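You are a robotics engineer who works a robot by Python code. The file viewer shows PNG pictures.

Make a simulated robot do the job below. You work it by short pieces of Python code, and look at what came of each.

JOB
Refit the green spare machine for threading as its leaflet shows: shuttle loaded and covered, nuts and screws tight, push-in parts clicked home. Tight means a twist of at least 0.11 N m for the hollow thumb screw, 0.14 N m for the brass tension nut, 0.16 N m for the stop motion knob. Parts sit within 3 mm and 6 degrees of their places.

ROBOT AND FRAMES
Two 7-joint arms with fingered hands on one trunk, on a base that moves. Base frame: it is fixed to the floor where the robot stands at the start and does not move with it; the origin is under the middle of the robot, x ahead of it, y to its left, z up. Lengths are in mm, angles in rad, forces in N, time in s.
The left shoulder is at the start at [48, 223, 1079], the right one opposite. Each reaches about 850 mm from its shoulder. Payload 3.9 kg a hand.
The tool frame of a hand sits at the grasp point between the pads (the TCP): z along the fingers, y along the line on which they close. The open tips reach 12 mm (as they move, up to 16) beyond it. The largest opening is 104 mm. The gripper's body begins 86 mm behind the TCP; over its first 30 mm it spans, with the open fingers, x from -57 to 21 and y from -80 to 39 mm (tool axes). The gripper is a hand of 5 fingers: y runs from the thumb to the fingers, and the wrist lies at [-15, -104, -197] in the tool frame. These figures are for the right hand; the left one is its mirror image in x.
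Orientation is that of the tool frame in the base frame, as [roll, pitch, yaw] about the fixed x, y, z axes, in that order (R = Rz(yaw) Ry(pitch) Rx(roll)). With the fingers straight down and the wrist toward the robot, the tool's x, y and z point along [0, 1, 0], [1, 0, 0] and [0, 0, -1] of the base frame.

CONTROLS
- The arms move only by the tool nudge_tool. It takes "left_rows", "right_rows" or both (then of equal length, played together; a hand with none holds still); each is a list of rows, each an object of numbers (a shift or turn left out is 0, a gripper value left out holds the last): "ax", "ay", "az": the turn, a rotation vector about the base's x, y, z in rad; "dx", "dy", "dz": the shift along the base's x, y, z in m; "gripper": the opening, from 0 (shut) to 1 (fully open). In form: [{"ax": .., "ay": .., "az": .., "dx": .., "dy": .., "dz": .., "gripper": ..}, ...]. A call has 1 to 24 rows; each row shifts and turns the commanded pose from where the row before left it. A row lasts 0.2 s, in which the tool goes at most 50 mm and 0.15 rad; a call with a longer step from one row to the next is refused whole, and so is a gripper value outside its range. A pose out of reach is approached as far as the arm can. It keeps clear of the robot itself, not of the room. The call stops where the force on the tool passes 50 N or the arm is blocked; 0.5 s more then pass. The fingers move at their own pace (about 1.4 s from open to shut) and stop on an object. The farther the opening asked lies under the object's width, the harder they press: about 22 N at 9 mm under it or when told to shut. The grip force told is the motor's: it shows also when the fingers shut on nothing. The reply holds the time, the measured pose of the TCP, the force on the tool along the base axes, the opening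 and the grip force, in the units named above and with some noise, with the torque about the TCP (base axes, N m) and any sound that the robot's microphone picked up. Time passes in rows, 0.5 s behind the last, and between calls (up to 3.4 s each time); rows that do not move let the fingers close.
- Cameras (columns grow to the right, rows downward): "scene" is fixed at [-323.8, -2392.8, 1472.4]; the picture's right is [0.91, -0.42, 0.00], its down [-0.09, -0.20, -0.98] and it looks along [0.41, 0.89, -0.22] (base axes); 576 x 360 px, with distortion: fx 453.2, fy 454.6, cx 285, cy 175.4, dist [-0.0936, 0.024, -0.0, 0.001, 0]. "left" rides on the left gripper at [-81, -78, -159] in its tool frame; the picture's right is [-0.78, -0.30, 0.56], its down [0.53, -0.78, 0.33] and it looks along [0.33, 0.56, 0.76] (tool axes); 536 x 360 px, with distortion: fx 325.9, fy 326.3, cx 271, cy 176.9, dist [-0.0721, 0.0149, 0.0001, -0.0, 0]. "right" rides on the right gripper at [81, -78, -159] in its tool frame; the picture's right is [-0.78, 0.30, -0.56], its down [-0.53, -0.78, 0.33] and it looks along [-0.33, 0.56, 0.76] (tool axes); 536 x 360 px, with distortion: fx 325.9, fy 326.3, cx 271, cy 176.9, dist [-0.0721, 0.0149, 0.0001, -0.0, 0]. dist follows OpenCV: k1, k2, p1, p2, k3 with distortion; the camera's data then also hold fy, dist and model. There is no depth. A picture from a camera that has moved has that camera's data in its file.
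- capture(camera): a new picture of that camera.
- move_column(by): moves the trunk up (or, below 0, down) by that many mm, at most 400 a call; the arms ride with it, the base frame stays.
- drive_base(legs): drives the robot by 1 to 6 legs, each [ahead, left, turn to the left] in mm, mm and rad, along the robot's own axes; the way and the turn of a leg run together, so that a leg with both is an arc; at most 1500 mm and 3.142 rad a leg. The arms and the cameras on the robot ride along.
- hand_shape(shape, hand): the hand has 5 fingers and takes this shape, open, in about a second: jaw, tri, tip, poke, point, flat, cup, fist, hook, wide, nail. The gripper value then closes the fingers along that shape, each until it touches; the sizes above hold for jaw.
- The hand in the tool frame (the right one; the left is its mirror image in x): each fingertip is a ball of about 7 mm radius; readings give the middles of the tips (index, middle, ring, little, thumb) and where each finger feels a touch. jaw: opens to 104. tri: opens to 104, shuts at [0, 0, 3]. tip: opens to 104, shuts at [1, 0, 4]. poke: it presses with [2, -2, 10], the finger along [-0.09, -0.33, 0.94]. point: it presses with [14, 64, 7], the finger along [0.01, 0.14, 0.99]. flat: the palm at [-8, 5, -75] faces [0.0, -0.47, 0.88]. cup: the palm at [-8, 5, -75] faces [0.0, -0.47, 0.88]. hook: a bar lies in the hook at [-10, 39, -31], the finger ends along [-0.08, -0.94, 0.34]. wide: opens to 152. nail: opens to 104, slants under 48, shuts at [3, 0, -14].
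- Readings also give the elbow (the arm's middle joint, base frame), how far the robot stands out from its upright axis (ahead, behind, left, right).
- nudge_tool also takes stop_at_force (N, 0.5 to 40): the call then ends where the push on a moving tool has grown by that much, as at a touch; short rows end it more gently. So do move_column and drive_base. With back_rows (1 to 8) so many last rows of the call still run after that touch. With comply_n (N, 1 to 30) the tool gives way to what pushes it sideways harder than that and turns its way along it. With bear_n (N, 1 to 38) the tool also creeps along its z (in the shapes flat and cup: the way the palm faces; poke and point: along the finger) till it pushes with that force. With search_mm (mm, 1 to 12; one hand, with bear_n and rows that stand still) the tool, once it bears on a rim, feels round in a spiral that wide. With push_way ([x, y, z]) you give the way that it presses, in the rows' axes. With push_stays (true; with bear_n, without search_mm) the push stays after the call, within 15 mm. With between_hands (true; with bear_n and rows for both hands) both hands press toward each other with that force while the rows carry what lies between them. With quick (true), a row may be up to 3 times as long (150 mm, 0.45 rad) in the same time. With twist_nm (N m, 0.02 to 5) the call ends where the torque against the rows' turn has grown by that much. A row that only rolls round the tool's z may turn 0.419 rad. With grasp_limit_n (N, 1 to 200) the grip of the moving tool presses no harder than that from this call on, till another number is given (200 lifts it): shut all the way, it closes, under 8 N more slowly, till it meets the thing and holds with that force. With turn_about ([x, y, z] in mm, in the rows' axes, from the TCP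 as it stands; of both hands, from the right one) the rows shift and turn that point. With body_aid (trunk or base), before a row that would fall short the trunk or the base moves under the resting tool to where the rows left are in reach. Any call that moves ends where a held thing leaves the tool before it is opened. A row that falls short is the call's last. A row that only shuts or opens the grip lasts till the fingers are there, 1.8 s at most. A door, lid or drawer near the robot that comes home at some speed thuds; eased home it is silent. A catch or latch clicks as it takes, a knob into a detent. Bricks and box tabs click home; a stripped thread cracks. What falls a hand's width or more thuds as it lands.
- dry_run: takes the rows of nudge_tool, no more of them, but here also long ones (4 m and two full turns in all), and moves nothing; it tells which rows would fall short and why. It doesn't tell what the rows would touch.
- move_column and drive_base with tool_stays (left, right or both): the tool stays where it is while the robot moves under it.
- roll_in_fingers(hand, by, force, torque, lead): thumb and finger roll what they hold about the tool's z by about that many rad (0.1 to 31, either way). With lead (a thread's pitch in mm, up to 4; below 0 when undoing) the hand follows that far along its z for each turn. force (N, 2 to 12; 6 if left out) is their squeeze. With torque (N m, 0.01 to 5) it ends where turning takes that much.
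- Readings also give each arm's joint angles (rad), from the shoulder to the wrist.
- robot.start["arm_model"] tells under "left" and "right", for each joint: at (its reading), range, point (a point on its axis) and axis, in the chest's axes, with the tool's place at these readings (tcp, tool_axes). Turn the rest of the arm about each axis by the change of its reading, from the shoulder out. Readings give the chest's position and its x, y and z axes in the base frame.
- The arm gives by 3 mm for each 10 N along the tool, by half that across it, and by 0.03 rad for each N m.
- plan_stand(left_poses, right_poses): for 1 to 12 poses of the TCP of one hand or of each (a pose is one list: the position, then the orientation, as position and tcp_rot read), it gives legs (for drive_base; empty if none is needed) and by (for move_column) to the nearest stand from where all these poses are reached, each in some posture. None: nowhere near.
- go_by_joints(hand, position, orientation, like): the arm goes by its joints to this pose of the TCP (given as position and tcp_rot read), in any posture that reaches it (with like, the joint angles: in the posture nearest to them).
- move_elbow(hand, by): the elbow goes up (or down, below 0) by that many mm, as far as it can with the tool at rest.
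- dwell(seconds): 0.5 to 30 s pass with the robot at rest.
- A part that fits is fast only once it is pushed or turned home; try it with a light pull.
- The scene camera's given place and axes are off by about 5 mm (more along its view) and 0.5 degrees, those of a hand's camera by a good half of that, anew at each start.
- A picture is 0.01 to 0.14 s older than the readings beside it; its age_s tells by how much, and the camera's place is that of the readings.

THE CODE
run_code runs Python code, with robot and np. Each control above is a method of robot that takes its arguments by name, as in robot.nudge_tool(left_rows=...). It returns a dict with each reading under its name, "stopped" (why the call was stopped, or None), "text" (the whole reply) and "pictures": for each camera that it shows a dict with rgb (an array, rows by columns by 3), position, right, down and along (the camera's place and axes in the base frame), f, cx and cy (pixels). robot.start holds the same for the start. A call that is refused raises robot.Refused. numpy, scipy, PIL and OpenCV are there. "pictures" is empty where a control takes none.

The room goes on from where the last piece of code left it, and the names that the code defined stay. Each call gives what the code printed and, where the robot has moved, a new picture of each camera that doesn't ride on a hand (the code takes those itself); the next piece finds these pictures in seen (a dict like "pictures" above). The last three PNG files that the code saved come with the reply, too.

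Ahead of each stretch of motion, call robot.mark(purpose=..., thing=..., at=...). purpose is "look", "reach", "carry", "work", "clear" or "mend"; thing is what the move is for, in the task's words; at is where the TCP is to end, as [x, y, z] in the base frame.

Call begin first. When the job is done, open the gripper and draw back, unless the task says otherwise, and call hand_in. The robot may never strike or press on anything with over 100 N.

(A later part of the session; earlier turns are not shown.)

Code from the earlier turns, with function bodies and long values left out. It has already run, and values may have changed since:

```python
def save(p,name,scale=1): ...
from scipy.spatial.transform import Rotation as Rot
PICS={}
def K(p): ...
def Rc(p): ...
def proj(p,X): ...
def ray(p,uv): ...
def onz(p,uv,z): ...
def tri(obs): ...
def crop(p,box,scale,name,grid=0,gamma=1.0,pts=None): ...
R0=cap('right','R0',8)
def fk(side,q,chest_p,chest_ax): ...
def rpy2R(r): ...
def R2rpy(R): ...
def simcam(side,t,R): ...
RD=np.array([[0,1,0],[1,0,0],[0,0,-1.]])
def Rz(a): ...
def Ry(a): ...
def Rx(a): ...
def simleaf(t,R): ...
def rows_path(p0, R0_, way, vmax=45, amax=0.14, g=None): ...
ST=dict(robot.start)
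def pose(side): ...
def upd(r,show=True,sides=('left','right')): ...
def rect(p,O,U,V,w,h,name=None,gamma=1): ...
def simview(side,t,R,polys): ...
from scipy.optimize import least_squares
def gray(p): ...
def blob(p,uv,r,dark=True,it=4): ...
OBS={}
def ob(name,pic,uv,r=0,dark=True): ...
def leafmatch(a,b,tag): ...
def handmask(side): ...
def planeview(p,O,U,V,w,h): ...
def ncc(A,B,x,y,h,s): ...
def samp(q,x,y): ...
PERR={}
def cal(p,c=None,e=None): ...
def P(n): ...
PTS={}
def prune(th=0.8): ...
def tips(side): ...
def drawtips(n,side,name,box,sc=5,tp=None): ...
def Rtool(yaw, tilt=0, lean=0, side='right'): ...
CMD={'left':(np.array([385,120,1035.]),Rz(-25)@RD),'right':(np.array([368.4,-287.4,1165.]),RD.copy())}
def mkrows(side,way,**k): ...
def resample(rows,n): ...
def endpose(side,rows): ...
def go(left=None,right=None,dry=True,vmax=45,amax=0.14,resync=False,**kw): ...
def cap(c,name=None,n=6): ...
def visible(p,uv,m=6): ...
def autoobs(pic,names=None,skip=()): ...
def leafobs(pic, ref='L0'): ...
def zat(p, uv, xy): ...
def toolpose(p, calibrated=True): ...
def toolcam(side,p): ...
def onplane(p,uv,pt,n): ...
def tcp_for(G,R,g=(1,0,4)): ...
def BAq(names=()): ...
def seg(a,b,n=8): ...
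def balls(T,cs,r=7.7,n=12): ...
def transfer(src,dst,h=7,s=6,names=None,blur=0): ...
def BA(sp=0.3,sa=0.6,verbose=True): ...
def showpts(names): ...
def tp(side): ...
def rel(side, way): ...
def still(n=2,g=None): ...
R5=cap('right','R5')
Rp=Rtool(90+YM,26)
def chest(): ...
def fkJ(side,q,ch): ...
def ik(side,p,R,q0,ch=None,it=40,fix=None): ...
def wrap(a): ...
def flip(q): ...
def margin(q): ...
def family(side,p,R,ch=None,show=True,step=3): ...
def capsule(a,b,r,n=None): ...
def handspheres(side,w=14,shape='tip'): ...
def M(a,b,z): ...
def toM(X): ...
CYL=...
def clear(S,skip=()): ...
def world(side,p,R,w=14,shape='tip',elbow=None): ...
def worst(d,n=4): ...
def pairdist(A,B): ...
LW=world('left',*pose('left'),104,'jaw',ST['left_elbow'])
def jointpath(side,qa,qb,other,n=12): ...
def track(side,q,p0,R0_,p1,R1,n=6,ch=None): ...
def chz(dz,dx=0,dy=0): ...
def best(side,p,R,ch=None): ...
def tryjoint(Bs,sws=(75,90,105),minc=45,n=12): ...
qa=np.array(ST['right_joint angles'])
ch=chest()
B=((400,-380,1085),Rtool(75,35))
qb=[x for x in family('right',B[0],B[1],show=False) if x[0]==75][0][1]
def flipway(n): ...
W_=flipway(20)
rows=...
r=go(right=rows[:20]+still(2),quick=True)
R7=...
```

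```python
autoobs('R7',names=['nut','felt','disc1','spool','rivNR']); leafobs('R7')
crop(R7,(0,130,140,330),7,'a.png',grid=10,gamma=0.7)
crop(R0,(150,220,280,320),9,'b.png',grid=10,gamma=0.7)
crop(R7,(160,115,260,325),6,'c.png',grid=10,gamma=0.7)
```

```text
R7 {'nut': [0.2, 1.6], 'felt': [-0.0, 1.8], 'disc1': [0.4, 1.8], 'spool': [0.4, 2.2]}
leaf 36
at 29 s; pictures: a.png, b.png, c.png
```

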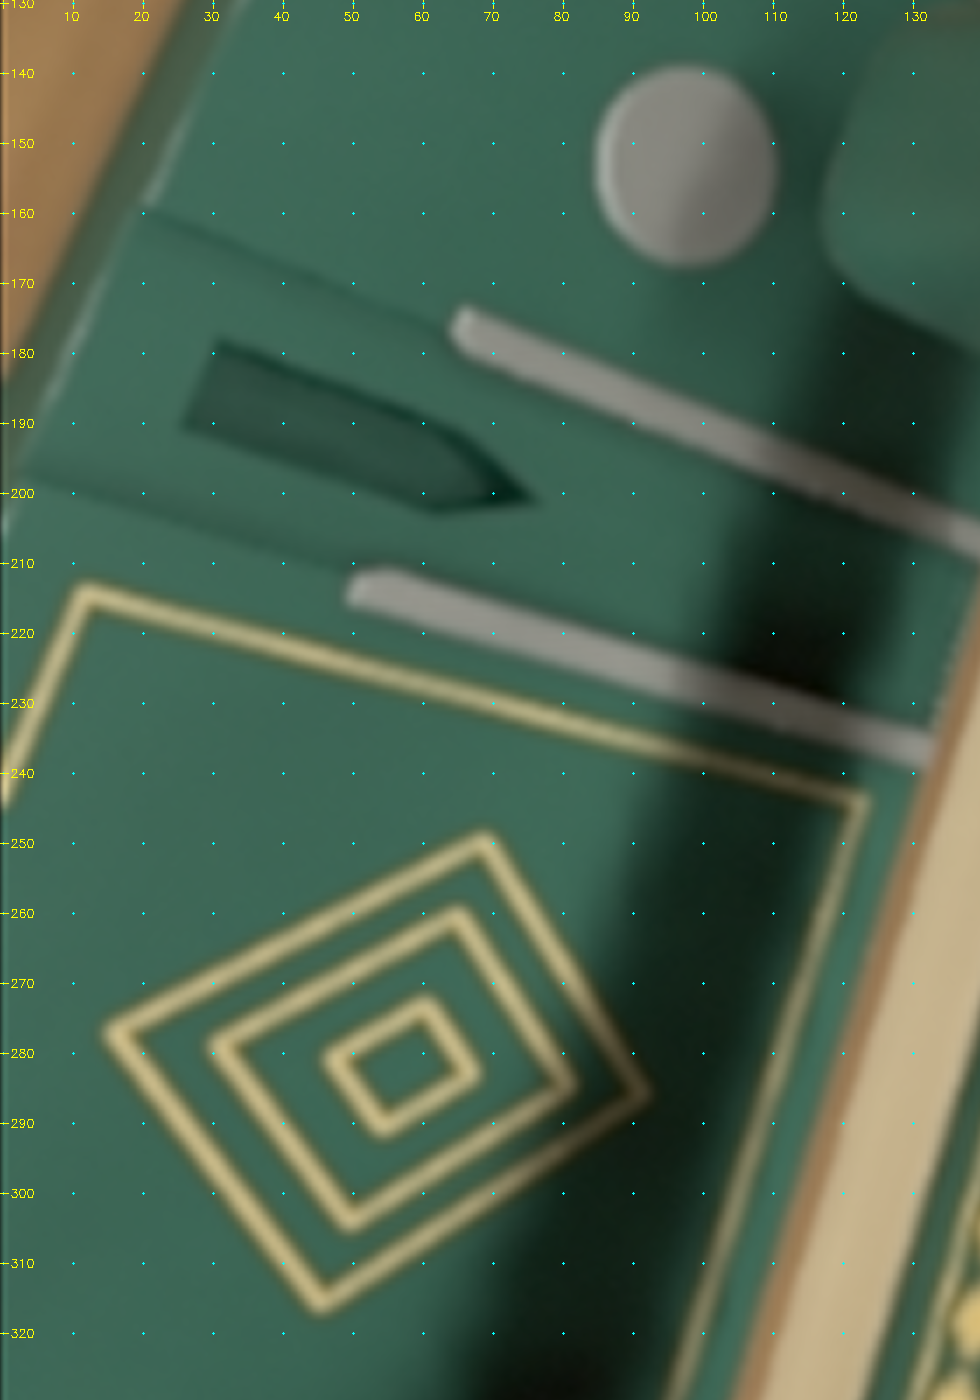

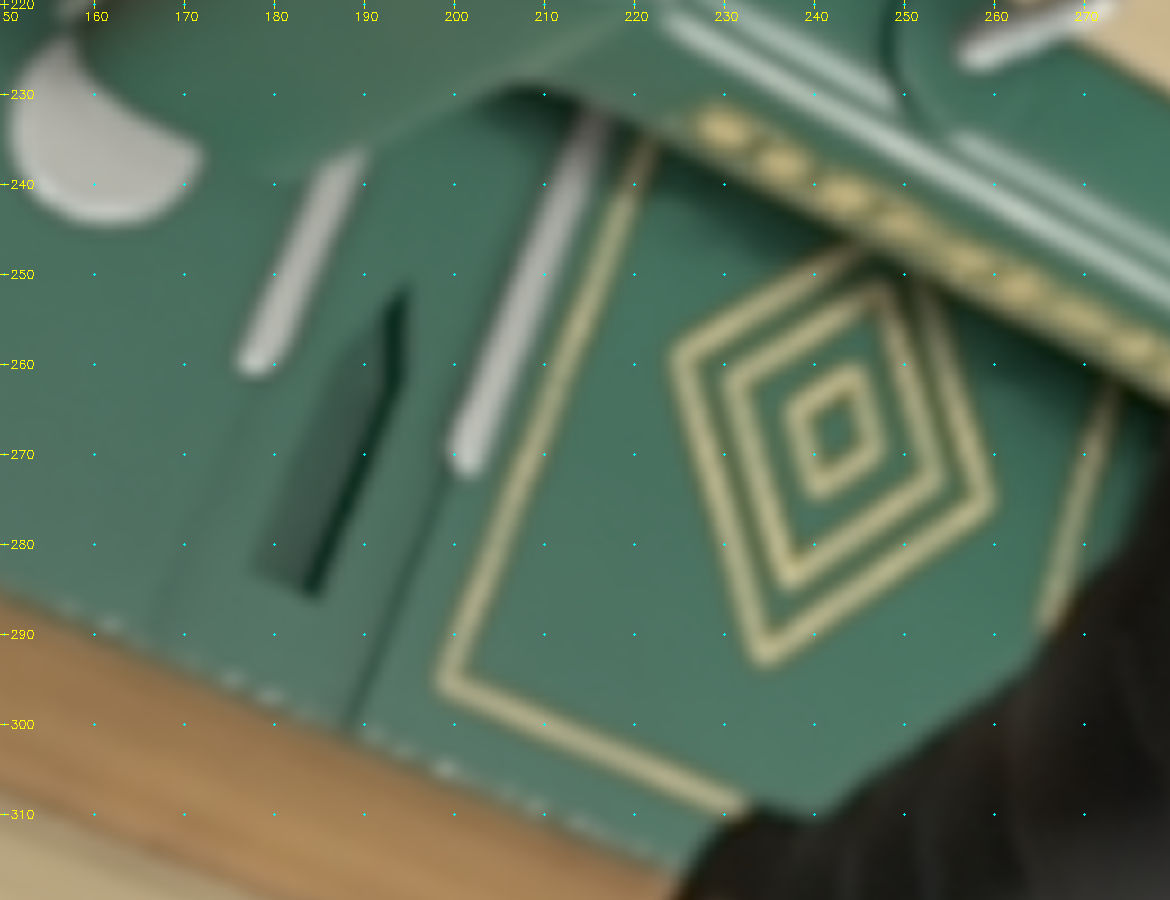

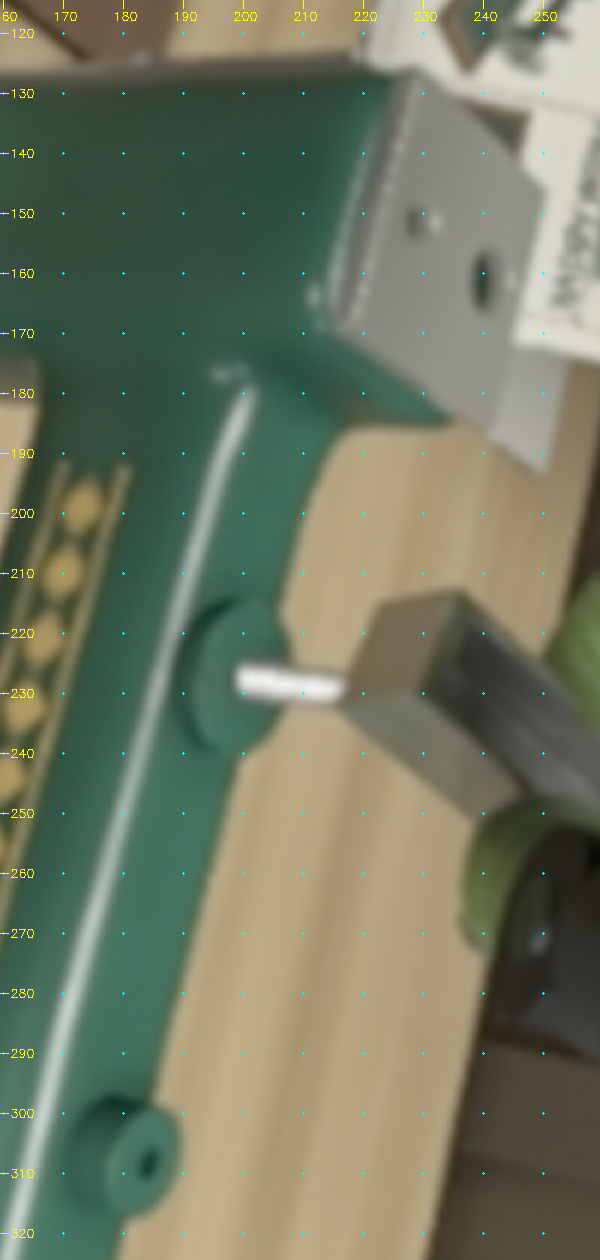

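```python
for n,a,b in [('gFL',(199.1,295.0),(11.7,214.3)),('dF',(234.7,292.3),(15.8,277.2)),('dL',(225.1,259.0),(68.8,249.8)),('dR',(259.2,275.3),(45.3,316)),('dC',(242.3,267.6),(57,281.9)),
              ('pkTip',(195,250.5),(77,201.6)),('pkL',(177.2,283),(30.6,177.8)),('pkR',(185,286.5),(25.2,191)),('holeP',(219,184.5),(241.6,161.3)),('holeN',(211.7,201),(230.2,151.6)),
              ('headFR',(225,218.6),(217.7,169)),('headFL',(190.3,200),(229,126))]:
    ob(n,'R0',a); ob(n,'R7',b)
ob('wrivFL','R0',(81,268.5),4,False); ob('wrivFL','R7',(45.7,54),5,False)
BA(verbose=False); showpts(['gFL','dF','dL','dR','dC','pkTip','pkL','pkR','holeP','holeN','headFR','headFL','wrivFL','felt','studtop'])
zb=np.mean([PTS[n][2] for n in ['gFL','dF','dL','dR','dC']]); print(zb)
g=onz(P('R7'),[(11.7,214.3),(122.5,243.8),(94.5,335)],zb); print(g,np.degrees(np.arctan2(*(g[1]-g[0])[[1,0]])),np.degrees(np.arctan2(*(g[2]-g[1])[[0,1]]*[1,-1])))
```

```text
left [-1.57 -1.79  3.45 -1.77 -4.93  1.46] sd [0.82 1.09 1.59 1.26 1.34 1.44]
right [ 3.81 -0.21  2.6   5.51  1.08 -3.01] sd [1.17 0.58 1.41 1.08 0.99 1.25]
L6 17 rms 0.12 [ 0.05 -0.09 -0.07  0.09  0.15 -0.13]
R7 53 rms 0.11 [ 0.03 -0.09 -0.18  0.5   0.26 -0.01]
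gFL [ 399.57 -392.68  814.46] {'R0': [-0.1, 0.0], 'R7': [0.0, 0.0]}
dF [ 428.55 -448.63  815.14] {'R0': [-0.1, 0.1], 'R7': [0.1, 0.1]}
dL [ 471.43 -410.32  815.17] {'R0': [0.2, -0.1], 'R7': [-0.1, -0.1]}
dR [ 475.09 -482.36  814.99] {'R0': [-0.1, 0.0], 'R7': [0.0, 0.1]}
dC [ 472.72 -446.1   815.28] {'R0': [0.1, -0.0], 'R7': [-0.0, -0.1]}
pkTip [ 460.36 -356.78  811.1 ] {'R0': [0.0, -0.0], 'R7': [-0.0, -0.0]}
pkL [ 401.62 -352.84  812.05] {'R0': [0.0, -0.0], 'R7': [-0.0, -0.0]}
pkR [ 402.53 -366.92  811.86] {'R0': [0.2, -0.1], 'R7': [-0.1, -0.1]}
holeP [ 476.36 -293.52 1007.87] {'R0': [-0.3, 0.1], 'R7': [0.1, 0.2]}
holeN [ 454.1  -294.57 1007.65] {'R0': [-0.0, 0.0], 'R7': [0.0, 0.0]}
headFR [ 444.5  -317.01 1007.12] {'R0': [-0.2, -0.0], 'S1': [-0.4, 0.5], 'R2': [0.0, 0.1], 'R7': [0.1, 0.1]}
headFL [ 442.86 -273.66 1006.23] {'R0': [0.4, -0.2], 'R7': [-0.2, -0.3]}
wrivFL [ 363.09 -221.66  793.36] {'R0': [-0.1, 0.1], 'R7': [0.1, 0.1]}
felt [521.21 -76.93 781.45] {'L0': [-0.1, -0.2], 'R0': [-0.1, 0.1], 'L3': [0.0, 0.0], 'S1': [0.2, 0.0], 'R3': [0.1, -0.1], 'R4b': [-0.1, 0.1], 'R7': [-0.0, -0.0]}
studtop [ 468.36 -364.73 1023.05] {'R0': [0.1, 0.1], 'S1': [0.3, -0.2], 'R2': [-0.1, -0.0]}
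815.0073824296348
[[ 399.32 -392.7   815.01]
 [ 541.52 -385.68  815.01]
 [ 547.79 -500.01  815.01]] 2.824588554768955 3.1394745443610943
at 29 s; pictures: none, as the robot has not moved
```

```python
MO=np.array([465.2,-294.0,0]); YM=3.0
Rp=Rtool(90+YM,27)
robot.mark(purpose='carry',thing='shuttle',at=[425,-358,824])
way=rel('right',[((372,-378,990),Rtool(86,30)),((378,-368,900),Rtool(92,28)),((405,-360,858),Rp,None,30),((420,-359,843),Rp,None,12)])
for w in way: print(worst(clear(world('right',w[0],w[1]),()),3))
r=go(right=mkrows('right',way)+still(2))
if r:
    R8=cap('right','R8'); crop(R8,(150,150,320,320),7,'a.png',grid=10,gamma=0.6); print(tp('right')[0]); save(R8,'b.png',2)
```

```text
[('head', 55), ('arm', 64), ('stud', 67)]
[('head', 30), ('arm', 37), ('stud', 61)]
[('head', 2), ('arm', 15), ('bed', 33)]
[('head', -6), ('arm', 9), ('bed', 18)]
t 31.9 stopped: None
  right [419.2, -355.9, 843.5] [3.137, 0.47, -3.095] F [0.9, -0.5, -0.1] T [-0.05, -0.03, -0.01] w 7.8 gf 4.2
   tips [0.9, 10.4, 5.0] [0.1, -13.4, 2.6] elbow [86.2, -483.4, 881.0] q [0.22, 0.892, 0.295, 1.944, -1.541, 1.587, 1.676] err [-1.79  0.55  1.18]
   > left_mean force: [-0.02, 0.03, 0.07]
   > right_mean force: [0.15, -0.03, 0.05]
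   > right_touch: [[0.8, 5.4, 3.3], -, -, -, [0.4, -6.5, 2.8]]
[ 420.68 -356.51  845.38]
at 32 s; pictures: scene, a.png, b.png
```

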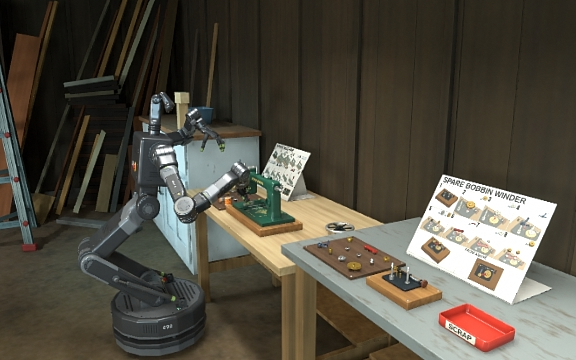

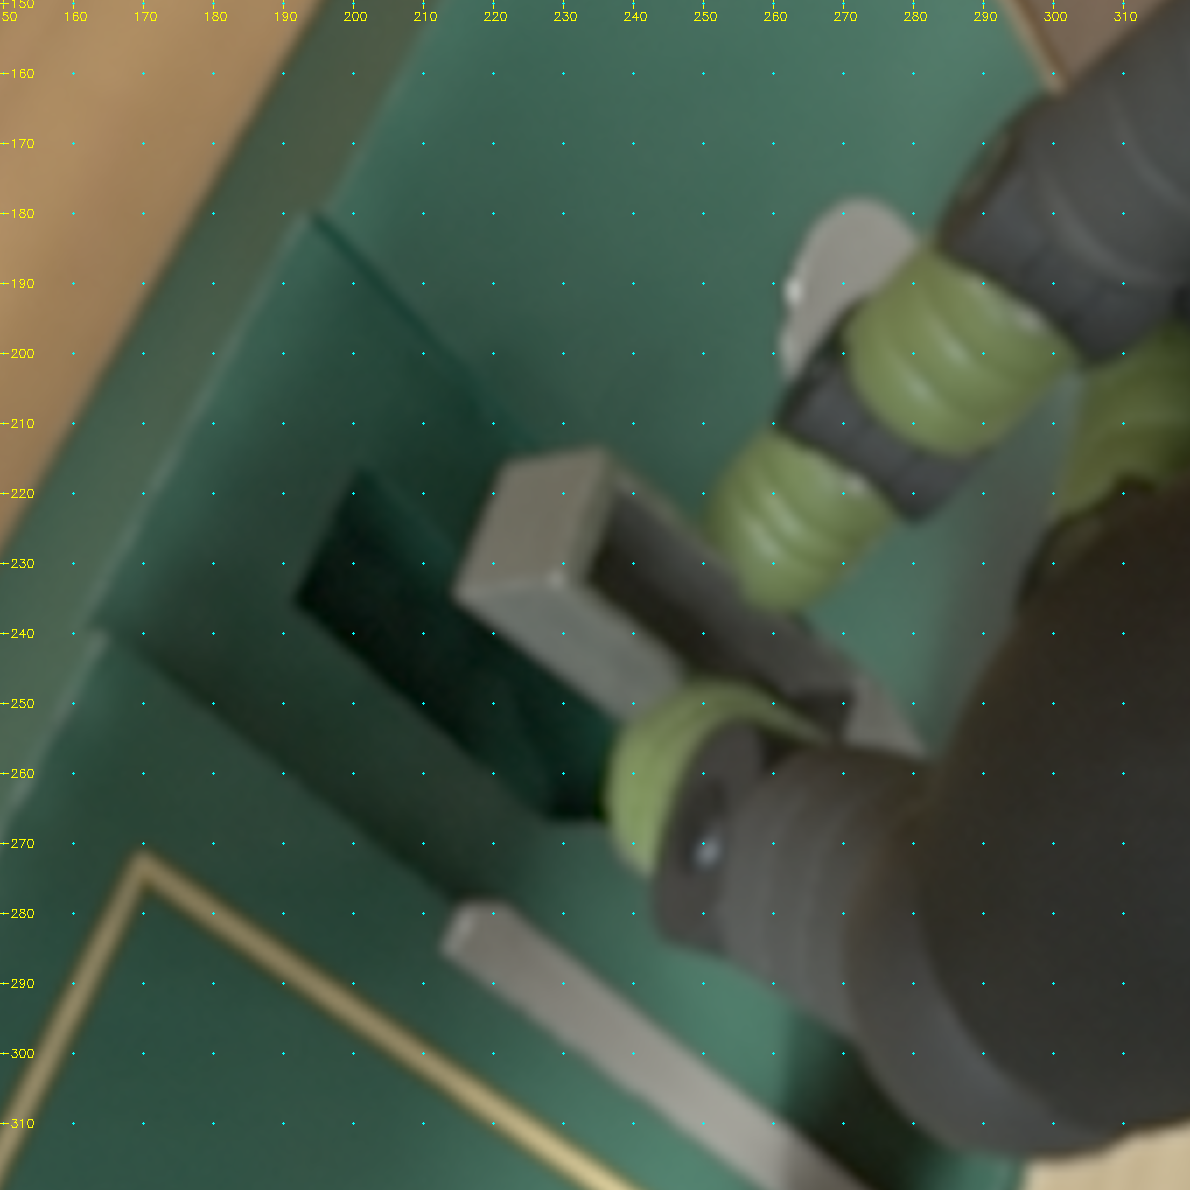

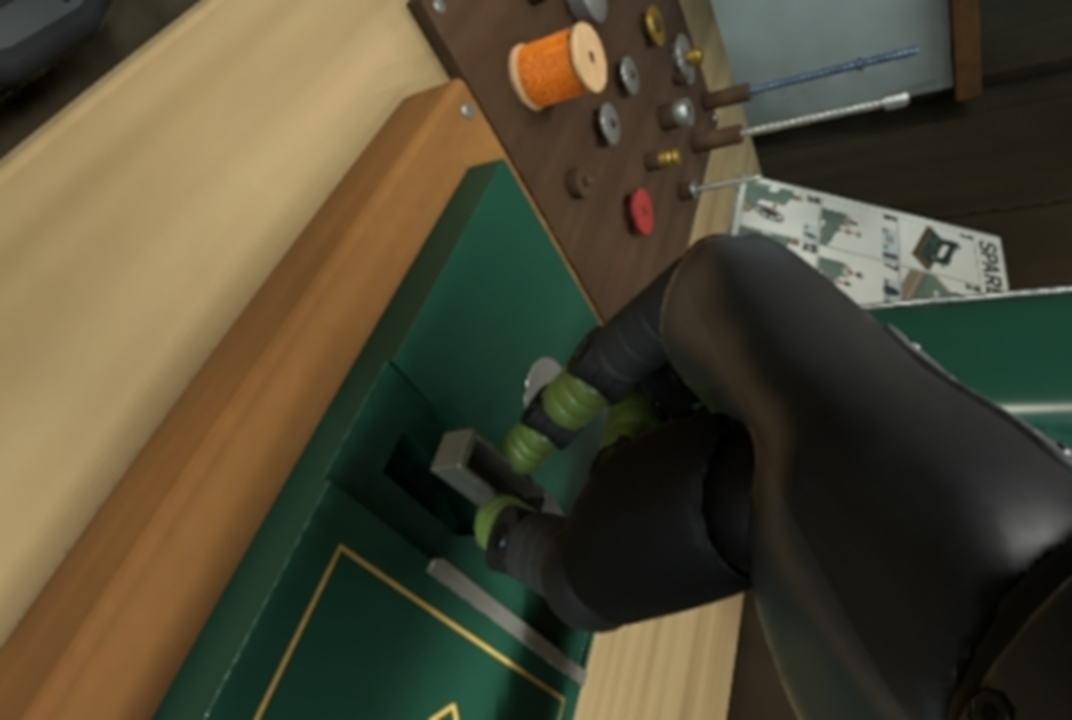

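```python
ob('pkL','R8',(200.7,215.8)); ob('pkR','R8',(191.3,235.3)); ob('gFL','R8',(169.7,273)); ob('wrivFL','R8',(233,55),4,False); ob('rivNR','R8',(219.5,3.5)) if False else None
ob('pkSR','R8',(228,267)); ob('pkSR','R7',(61.5,203.2))
autoobs('R8',names=['spool'])
BA(verbose=False); showpts(['pkL','pkR','pkSR','pkTip','gFL','wrivFL','spool'])
T=toolcam('right',R8)
def fitpose(T,model,uv,x0,extra=None,w=None):
    model=np.array(model,float); uv=np.array(uv,float)
    def f(x):
        R=Rot.from_rotvec(x[3:]).as_matrix()@x0[1]; X=x[:3]+model@R.T
        r=((proj(T,X)-uv)/0.4).ravel()
        return np.r_[r,extra(x[:3],R)] if extra else r
    s=least_squares(f,np.r_[x0[0],0,0,0]); R=Rot.from_rotvec(s.x[3:]).as_matrix()@x0[1]
    return s.x[:3],R,s.fun
t5,Rt5=toolpose(R5); Rs=Rz(-55.8); tail=(PTS['shTL']+PTS['shTR'])/2
x0=(Rt5.T@(tail-t5),Rt5.T@Rs); print('at grasp',x0[0],x0[1].T)
mod=[(0,6.3,0),(0,-6.3,0),(0,6.3,-11),(0,-6.3,-11),(37,4.3,0)]
print(proj(T,x0[0]+np.array(mod)@x0[1].T))
ex=lambda p,R:[((np.array([0.6,-0.55,3])-p)@R[:,1])/0.25,(R[:,1]@[1,0,0])/0.03]
ps,Rs_,res=fitpose(T,mod,[(235.8,213.3),(229.3,232.5),(221.5,216),(214.3,234.5),(271.7,247)],x0,ex); print(ps,Rs_.T,res)
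t8,Rt8=toolpose(R8); Pw=t8+Rt8@ps; Rw=Rt8@Rs_; print('world tail top',Pw,'ypr',Rot.from_matrix(Rw).as_euler('ZYX',degrees=True),'tail bottom',Pw-11*Rw[:,2])
outl=np.array([(0,6.3,0),(39,6.3,0),(56,0,0),(39,-6.3,0),(0,-6.3,0),(0,6.3,-11),(0,-6.3,-11),(39,-6.3,-11),(20,6.3,0),(10,6.3,0),(10,-6.3,-11),(20,-6.3,-11),(10,-6.3,0),(47,3.3,0)])
crop(R8,(185,200,295,280),11,'a.png',grid=10,gamma=0.5,pts=proj(T,ps+outl@Rs_.T))
```

```text
R8 {'spool': [11.7, 5.8]}
left [-1.94 -1.91  3.3  -2.37 -5.02  1.89] sd [0.81 0.99 1.27 1.27 1.33 1.33]
right [ 3.95 -0.61  2.26  5.5   0.41 -2.64] sd [1.01 0.54 1.07 1.01 1.   1.14]
R7 54 rms 0.12 [ 0.19 -0.18 -0.2   0.35  0.71  0.56]
R8 6 rms 3.43 [-0.12  0.06 -0.12  0.29 -0.39 -0.67]
pkL [ 402.01 -352.29  810.4 ] {'R0': [-0.1, -0.2], 'R7': [-0.2, 0.2], 'R8': [0.1, -0.1]}
pkR [ 402.53 -366.23  810.79] {'R0': [0.0, -0.2], 'R7': [-0.2, -0.2], 'R8': [0.1, 0.1]}
pkSR [ 443.52 -364.18  810.9 ] {'R8': [0.0, 0.1], 'R7': [-0.0, -0.2]}
pkTip [ 460.33 -356.2   810.69] {'R0': [-0.0, 0.0], 'R7': [0.0, 0.0]}
gFL [ 399.62 -392.07  813.23] {'R0': [-0.2, -0.0], 'R7': [-0.1, -0.0], 'R8': [0.1, 0.1]}
wrivFL [ 362.45 -221.13  794.37] {'R0': [-0.2, 0.5], 'R7': [0.2, -0.1], 'R8': [0.0, 0.2]}
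spool [ 391.75 -125.94  812.65] {'R0': [0.2, -0.1], 'L3': [-0.1, -0.2], 'S1': [-0.2, -0.1], 'R3': [0.0, 0.0], 'R2': [0.0, -0.3], 'R7': [0.3, 0.1], 'R8': [-10.4, -5.7]}
at grasp [21.29 -1.11 -5.15] [[-0.97 -0.01  0.26]
 [-0.01  1.    0.  ]
 [-0.26 -0.   -0.97]]
[[236.93 213.21]
 [228.51 232.75]
 [224.21 215.32]
 [215.66 234.14]
 [275.43 249.38]]
[21.48 -1.08 -5.03] [[-0.94  0.03  0.33]
 [ 0.05  1.    0.07]
 [-0.33  0.08 -0.94]] [-0.4  -0.94 -0.51  0.5   0.07 -0.99  0.9   0.7  -0.1   0.94 -0.23  1.81]
world tail top [ 399.19 -358.76  840.05] ypr [ 4.48 -7.65 -4.78] tail bottom [ 400.71 -359.56  829.19]
at 32 s; pictures: a.png
```

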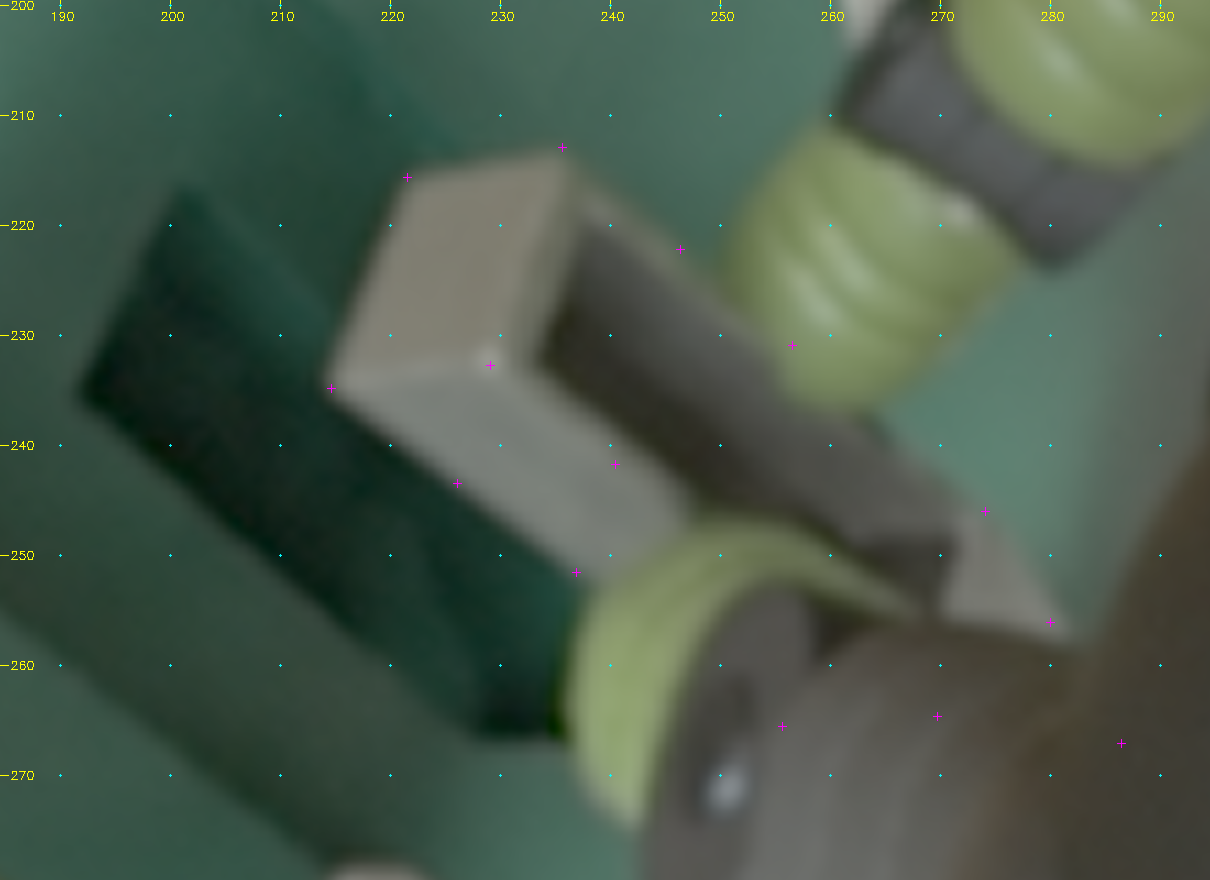

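```python
OBS['spool'].pop('R8'); BA(verbose=False)
def tpc(side,ref):
    # current tool pose, carried over from the adjusted pose of picture ref
    t,R=tp(side); ta,Ra=toolpose(PICS[ref]); tb,Rb=toolpose(PICS[ref],False)
    return t+(ta-tb),Ra@Rb.T@R
def step_to(side,ref,t1,R1=None,v=5,n=None,g=None):
    t,R=tpc(side,ref); dR=(R1@R.T) if R1 is not None else np.eye(3)
    return mkrows(side,[(CMD[side][0]+(np.array(t1)-t),dR@CMD[side][1],g,v)])
pk0=(PTS['pkL']+PTS['pkR'])/2; um=Rz(YM)[:,0]; vm=Rz(YM)[:,1]; print(pk0)
Rw_des=Rot.from_euler('ZYX',[YM,-8,0],degrees=True).as_matrix()
Rt_des=Rw_des@Rs_.T; tb=ps-11*Rs_[:,2]
goal=pk0+1.6*um+[0,0,2.5]
r=go(right=step_to('right','R8',goal-Rt_des@tb,Rt_des,v=5)+still(2))
R9=cap('right','R9'); t,R=tpc('right','R8'); print(t+R@tb-goal,Rot.from_matrix(R@Rs_).as_euler('ZYX',degrees=True))
PERR['R9']=PERR['R8'].copy()
crop(R9,(185,200,295,280),11,'a.png',grid=10,gamma=0.5,pts=np.vstack([proj(T,ps+outl@Rs_.T),proj(P('R9'),[PTS['pkL'],PTS['pkR'],PTS['pkSR']])]))
```

```text
left [-1.71 -1.98  3.06 -1.86 -4.91  1.89] sd [0.8  0.99 1.25 1.26 1.33 1.32]
right [ 4.1  -0.24  2.19  5.28  0.8  -2.61] sd [1.   0.53 1.05 1.02 0.97 1.13]
R7 54 rms 0.12 [ 0.06 -0.16 -0.18  0.55  0.34  0.17]
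R8 5 rms 0.09 [-0.    0.06 -0.04 -0.02 -0.07 -0.14]
[ 402.07 -359.86  811.61]
t 33.2 stopped: None
  right [422.8, -356.6, 829.7] [3.049, 0.471, 3.133] F [0.3, 0.3, -0.1] T [0.03, 0.0, 0.01] w 7.8 gf 3.6
   tips [0.9, 10.4, 5.0] [0.1, -13.4, 2.6] elbow [76.2, -474.2, 867.6] q [0.188, 0.85, 0.321, 1.888, -1.515, 1.566, 1.623] err [-1.02  1.73  2.37]
   > left_mean force: [0.44, -0.23, 0.23]
   > right_mean force: [0.0, -0.04, -0.36]
   > right_touch: [[1.5, 4.9, 4.6], -, -, -, [-0.2, -6.4, 3.4]]
[-0.68  0.31  0.21] [ 2.95 -8.04 -0.25]
at 33 s; pictures: scene, a.png
```

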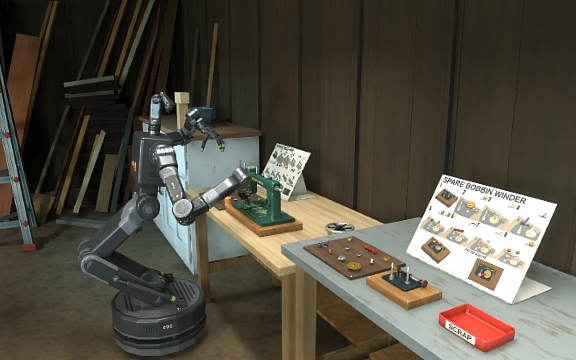

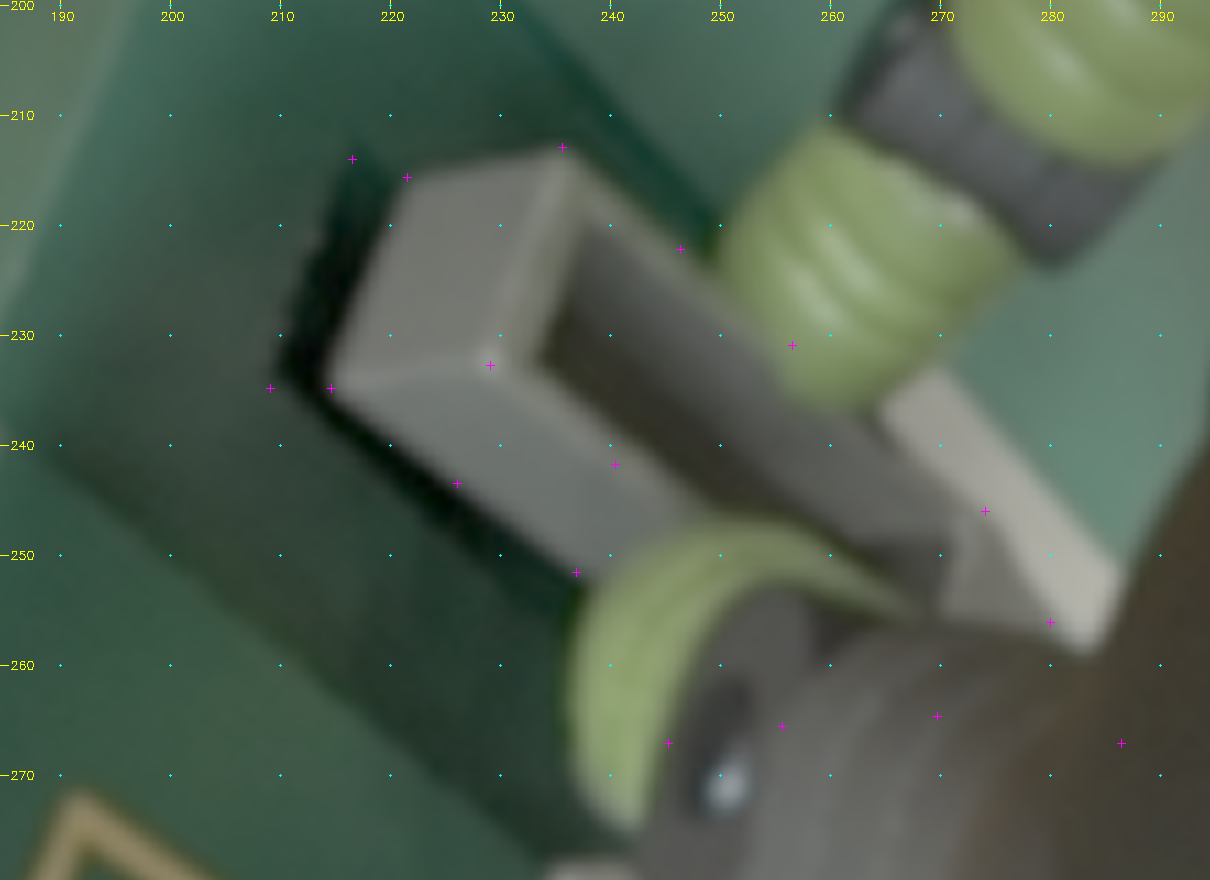

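```python
r=go(right=mkrows('right',[(CMD['right'][0]+[0.6,0.25,-1.5],None,None,2),(CMD['right'][0]+[0.7,0.25,-8],None,None,1.5)]),stop_at_force=2.5)
R10=cap('right','R10'); t,R=tpc('right','R8'); print(t+R@tb-pk0)
crop(R10,(185,200,295,280),11,'a.png',grid=10,gamma=0.5,pts=proj(T,ps+outl@Rs_.T))
```

```text
t 35.3 stopped: stopped in row 6 (right hand): the force on the tool changed by as much as was asked; the commanded pose now lies on the row's line, as far along as the tool got
  right [422.3, -357.5, 821.4] [3.053, 0.471, 3.135] F [0.0, 0.6, 0.8] T [0.01, -0.01, 0.02] w 9.2 gf 5.1
   tips [0.8, 9.5, 4.1] [-0.6, -13.1, 1.9] elbow [76.4, -470.1, 864.5] q [0.176, 0.843, 0.319, 1.881, -1.522, 1.557, 1.604] err [0. 0. 0.]
   > right_touch: [[1.0, 5.1, 4.2], -, -, -, [1.3, -9.6, 5.2]]
   > stopped in row 6 (right hand): the force on the tool changed by as much as was asked; the commanded pose now lies on the row's line, as far along as the tool got
[ 1.01 -0.81 -4.2 ]
at 35 s; pictures: scene, a.png
```

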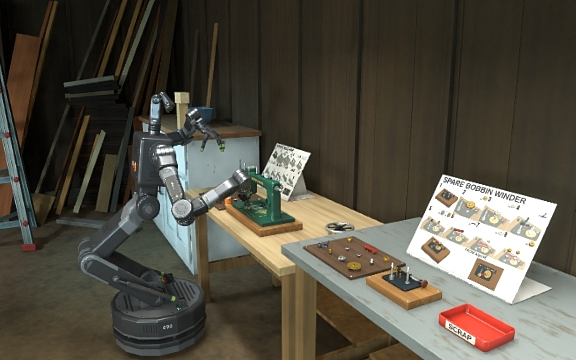

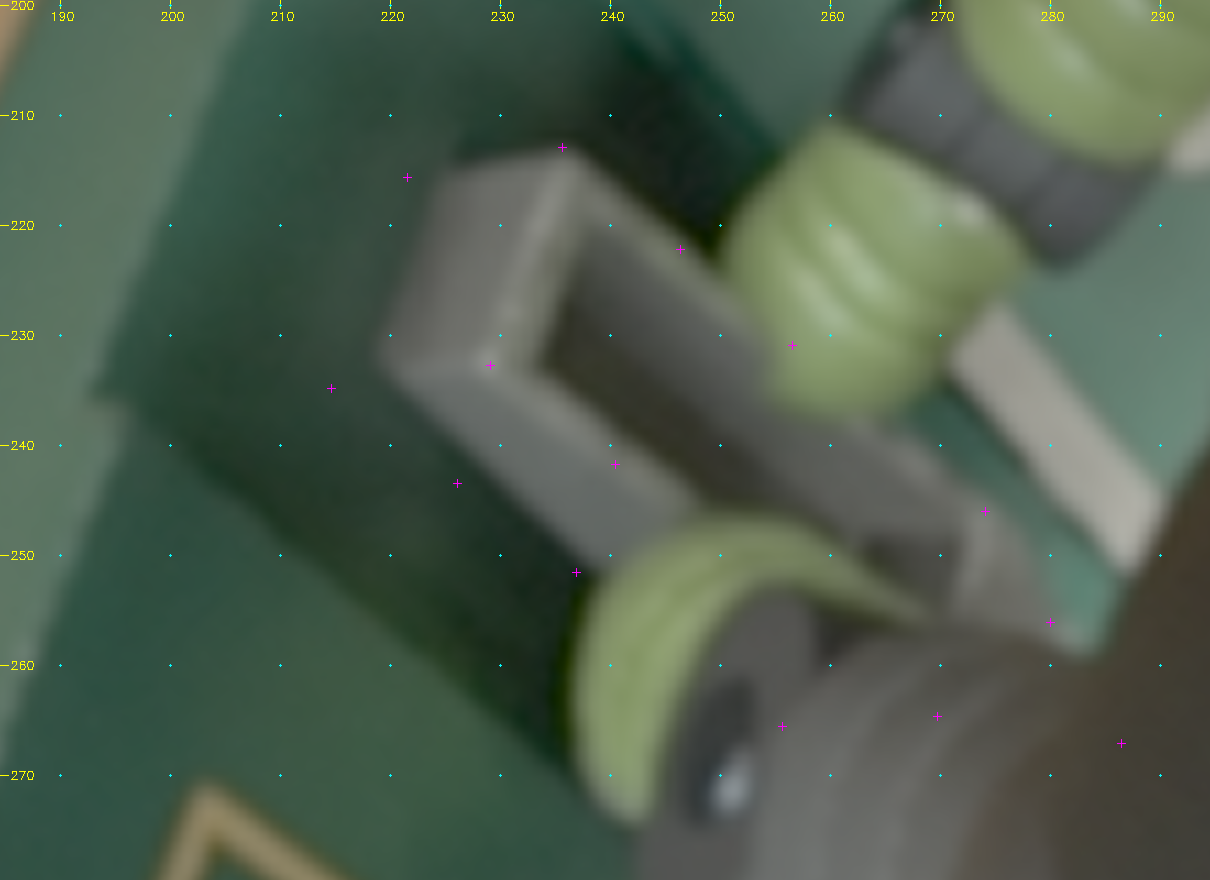

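```python
robot.mark(purpose='clear',thing='shuttle',at=[400,-358,860])
p=CMD['right'][0]
rows=[{'dz':0.0005,'gripper':0.19},{'dz':0.001,'gripper':0.19},{'dz':0.002},{'dz':0.005,'dx':-0.002},{'dz':0.012,'dx':-0.008},{'dz':0.016,'dx':-0.012}]+still(2)
r=go(right=rows)
R11=cap('right','R11'); crop(R11,(160,180,300,310),9,'a.png',grid=10,gamma=0.5)
```

```text
t 38.2 stopped: None
  right [401.8, -358.4, 858.1] [3.053, 0.471, 3.135] F [1.7, -0.6, -0.6] T [0.04, 0.04, 0.02] w 21.9 gf 0.1
   tips [0.1, 18.4, 4.1] [0.1, -17.6, 3.6] elbow [68.4, -481.5, 879.7] q [0.143, 0.885, 0.414, 1.969, -1.454, 1.599, 1.691] err [ 1.5 -0.9  0.2]
   > left_mean force: [0.0, 0.09, 0.17]
   > right_mean force: [-0.13, -0.03, 0.29]
at 38 s; pictures: scene, a.png
```

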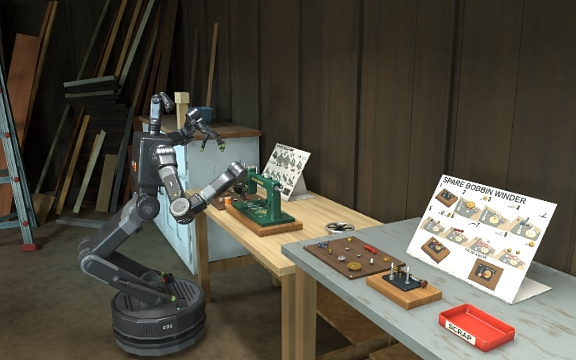

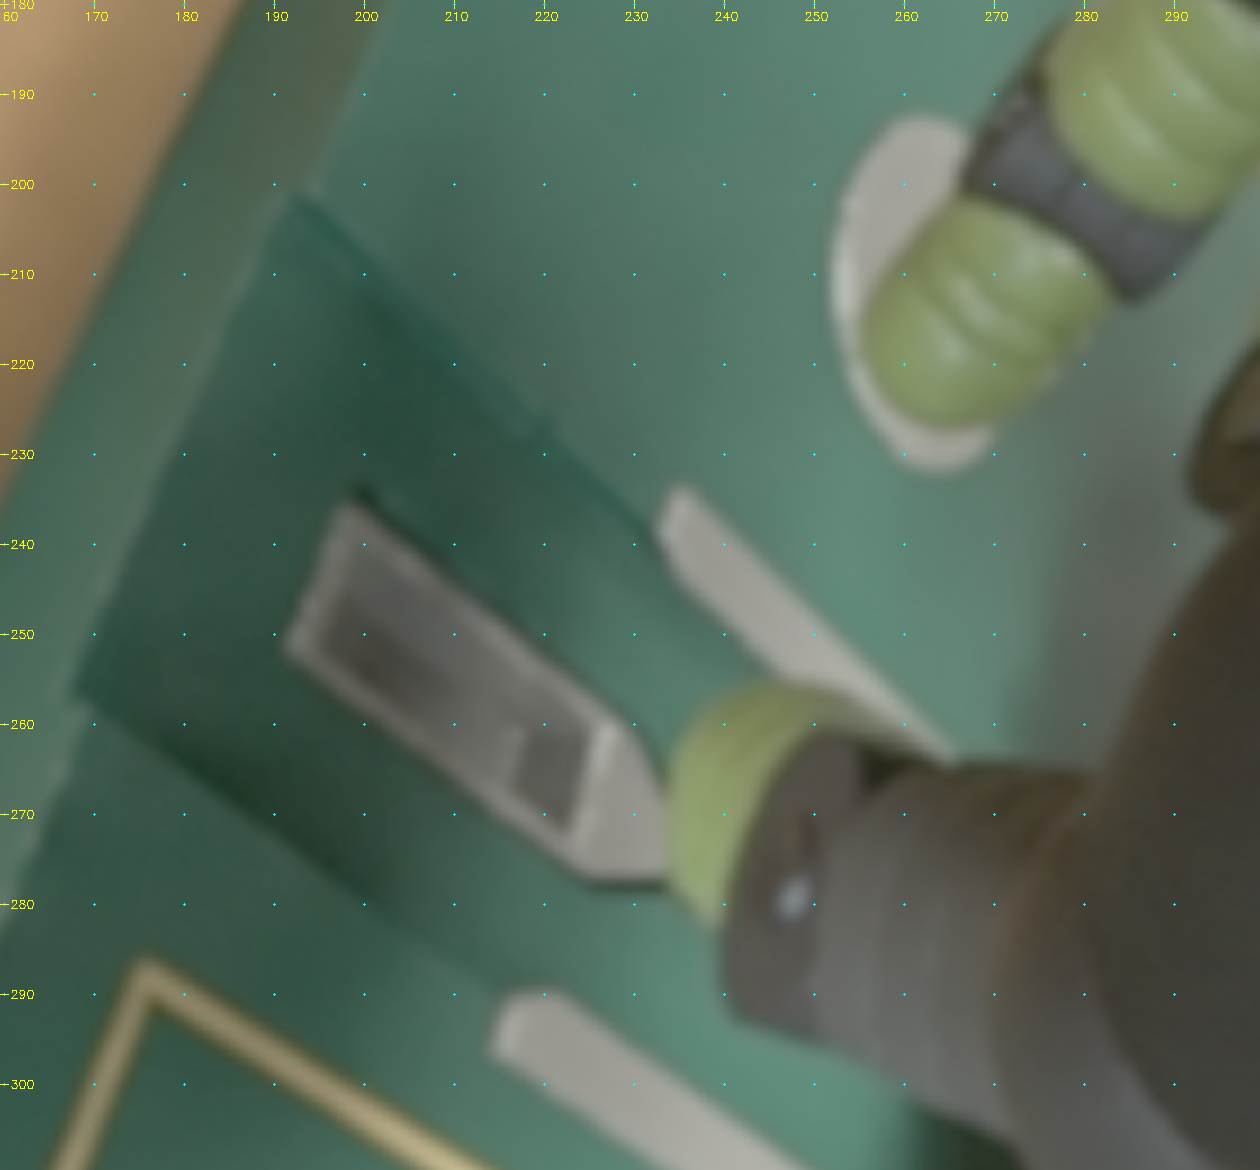

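```python
ob('bob','L4',blob(PICS['L4'],(519.7,140.5),6,False)); ob('bob','S1',(219.3,197.3)); print(OBS['bob'],tri([(P(k),uv) for k,uv in OBS['bob'].items()]))
def bestf(side,p,R,ch=None):
    f=family(side,p,R,ch,show=False); f=[(x[0],flip(x[1]) if side=='right' else x[1]) for x in f if 30<=x[0]<=105]
    if side=='right': f=[(a,np.r_[q[:6],q[6]%(2*np.pi)]) for a,q in f]
    if not f: return 'no reach'
    x=max(f,key=lambda x:min(margin(x[1]),0.35)-abs(x[0]-60)/300); return (x[0],round(margin(x[1]),2),x[1].round(1).tolist())
for yaw in (60,75,90): print(yaw,bestf('right',(360,-83,795),Rtool(yaw)),worst(clear(world('right',np.array([360,-83,797]),Rtool(yaw),18),('bobbin',))))
def Raxes(z,y):
    z=np.array(z,float); z/=np.linalg.norm(z); y=np.array(y,float); y-=(y@z)*z; y/=np.linalg.norm(y); return np.c_[np.cross(y,z),y,z]
tasks=[('left','plate pick',(372,140,785),RD),('left','plate put',(389,-361,822),RD),('left','bar pick',(565,160,965),Rtool(0)),('left','bar over',(476,-294,1200),Rtool(-35)),('left','head',(476,-294,1030),Rtool(-35)),('left','stud',(468,-365,1030),Rtool(-40)),('left','oil',(472,-440,1010),Rtool(-50)),('left','pinhole',(476,-510,1050),Rtool(-55)),
('right','pin',(573,24,830),Rtool(85)),('right','pinhole',(476,-510,1050),Rtool(70)),('right','washer',(450,70,785),Rtool(100)),('right','knob',(385,-10,790),Rtool(100)),('right','shaft',(484,-640,954),Raxes(vm,(0,0,1))),('right','shaft2',(484,-640,954),Raxes(vm,(1,0,0))),('right','wheel',(700,-760,820),Rtool(30)),('left','cover',(505,130,790),Rtool(0)),('left','coverput',(435,-560,880),Raxes(um,(0,0,1)))]
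for s,n,p,R in tasks: print(s,n,'| 220:',bestf(s,p,R,chz(0,0,-220)),'| 290:',bestf(s,p,R,chz(0,0,-290)))
```

```text
{'L4': (519.57, 138.67), 'S1': (219.3, 197.3)} (array([360.03, -80.53, 803.02]), [0.4, 0.4])
60 (30, 0.0, [0.5, 0.4, -0.4, 2.3, -2.3, 1.7, 3.0]) [('spring', 3), ('spool', 14), ('table', 14), ('knob', 22)]
75 (30, 0.25, [0.5, 0.4, -0.4, 2.2, -2.1, 1.7, 2.8]) [('spring', 7), ('spool', 8), ('table', 14), ('knob', 23)]
90 (60, 0.34, [0.9, 0.7, -0.9, 2.1, -1.8, 1.3, 2.7]) [('spool', 0), ('spring', 11), ('table', 14), ('knob', 26)]
left plate pick | 220: (60, 0.18, [-0.2, 0.9, 0.3, 2.3, 0.8, -1.3, 0.4]) | 290: (60, 0.34, [-0.3, 0.9, 0.5, 2.2, 0.9, -1.3, 0.2])
left plate put | 220: (90, 0.28, [1.6, -0.1, -1.7, 1.8, 0.8, -1.7, 1.9]) | 290: (105, 0.45, [1.8, 0.0, -1.9, 2.0, 1.0, -1.5, 2.0])
left bar pick | 220: (60, 0.5, [1.3, 1.0, -0.7, 1.7, 1.1, -1.5, 0.4]) | 290: (60, 0.57, [1.2, 1.1, -0.6, 1.5, 1.2, -1.4, 0.2])
left bar over | 220: (90, 0.45, [2.2, 0.1, -1.2, 1.3, 1.6, -1.6, 0.6]) | 290: (90, 0.48, [2.3, 0.3, -1.3, 1.4, 1.7, -1.5, 0.6])
left head | 220: (75, 0.45, [1.8, 0.2, -1.2, 1.7, 1.2, -1.6, 0.8]) | 290: (75, 0.47, [1.8, 0.4, -1.1, 1.8, 1.3, -1.5, 0.8])
left stud | 220: (60, 0.32, [1.6, -0.1, -1.0, 1.5, 1.0, -1.7, 0.7]) | 290: (75, 0.49, [1.8, 0.2, -1.2, 1.7, 1.2, -1.5, 0.7])
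left oil | 220: (75, 0.23, [1.8, -0.2, -1.2, 1.3, 1.2, -1.4, 0.6]) | 290: (60, 0.37, [1.6, -0.0, -1.0, 1.5, 1.0, -1.6, 0.5])
left pinhole | 220: (75, -0.03, [1.9, -0.4, -1.1, 0.8, 1.3, -1.3, 0.3]) | 290: (75, 0.21, [1.8, -0.2, -1.2, 1.2, 1.3, -1.4, 0.4])
right pin | 220: no reach | 290: no reach
right pinhole | 220: (60, 0.33, [1.6, 1.0, -0.8, 1.6, -1.2, 1.7, 2.6]) | 290: (75, 0.32, [1.9, 1.0, -1.3, 1.7, -1.1, 1.4, 2.7])
right washer | 220: (60, -0.05, [1.4, -0.4, -1.3, 0.7, -1.7, 1.1, 2.3]) | 290: no reach
right knob | 220: (60, 0.27, [1.2, -0.1, -1.3, 1.4, -1.8, 1.2, 2.7]) | 290: (60, 0.1, [1.3, -0.3, -1.3, 1.1, -1.8, 1.1, 2.7])
right shaft | 220: no reach | 290: (60, 0.02, [0.9, 0.8, -0.6, 0.6, 0.0, 2.0, 1.6])
right shaft2 | 220: (105, 0.24, [1.2, 1.4, -1.5, 1.2, 0.2, 1.2, 2.8]) | 290: (105, 0.32, [1.3, 1.4, -1.5, 1.5, 0.2, 1.0, 2.7])
right wheel | 220: no reach | 290: no reach
left cover | 220: (60, 0.59, [0.5, 1.0, -0.3, 1.9, 0.8, -1.3, 0.5]) | 290: (60, 0.71, [0.4, 1.0, -0.1, 1.8, 0.9, -1.2, 0.3])
left coverput | 220: no reach | 290: (60, -0.22, [0.8, -0.6, -1.8, 0.7, -1.3, -1.8, 1.8])
at 38 s; pictures: none, as the robot has not moved
```

```python
CYL['bobbin']=(360,-80.5,5,803); CYL['spool']=(391.7,-126,21,813)
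Rb=Rtool(78)
robot.mark(purpose='reach',thing='bobbin',at=[360,-81,801])
way=rel('right',[((372,-330,872),Rtool(90,24)),((358,-230,875),Rtool(86,12)),((358,-125,865),Rb,0.17),((359,-84,836),Rb,0.17,25)])
for w in way: print(worst(clear(world('right',w[0],w[1]),()),3))
r=go(right=mkrows('right',way)+still(2))
if r:
    R12=cap('right','R12'); crop(R12,(100,150,320,330),5,'a.png',grid=10,gamma=0.6); print(tp('right')[0]); save(R12,'b.png',2)
```

```text
[('head', 29), ('arm', 39), ('bed', 46)]
[('head', 46), ('bed', 52), ('wood', 64)]
[('spool', 40), ('bobbin', 52), ('head', 63)]
[('bobbin', 20), ('spool', 24), ('spring', 34)]
t 41.4 stopped: None
  right [359.2, -82.0, 834.6] [3.135, 0.0, 2.936] F [-0.2, 0.2, 0.3] T [0.0, 0.01, 0.0] w 16.0 gf 0.0
   tips [1.1, 15.8, 5.1] [0.8, -17.0, 2.7] elbow [214.6, -390.5, 849.2] q [0.71, 0.572, -0.548, 2.246, -1.925, 1.613, 2.896] err [ 1.07 -0.37  1.1 ]
   > left_mean force: [-0.27, 0.08, -0.03]
   > right_mean force: [0.22, 0.26, 0.01]
[359.83 -83.38 835.93]
at 41 s; pictures: scene, a.png, b.png
```

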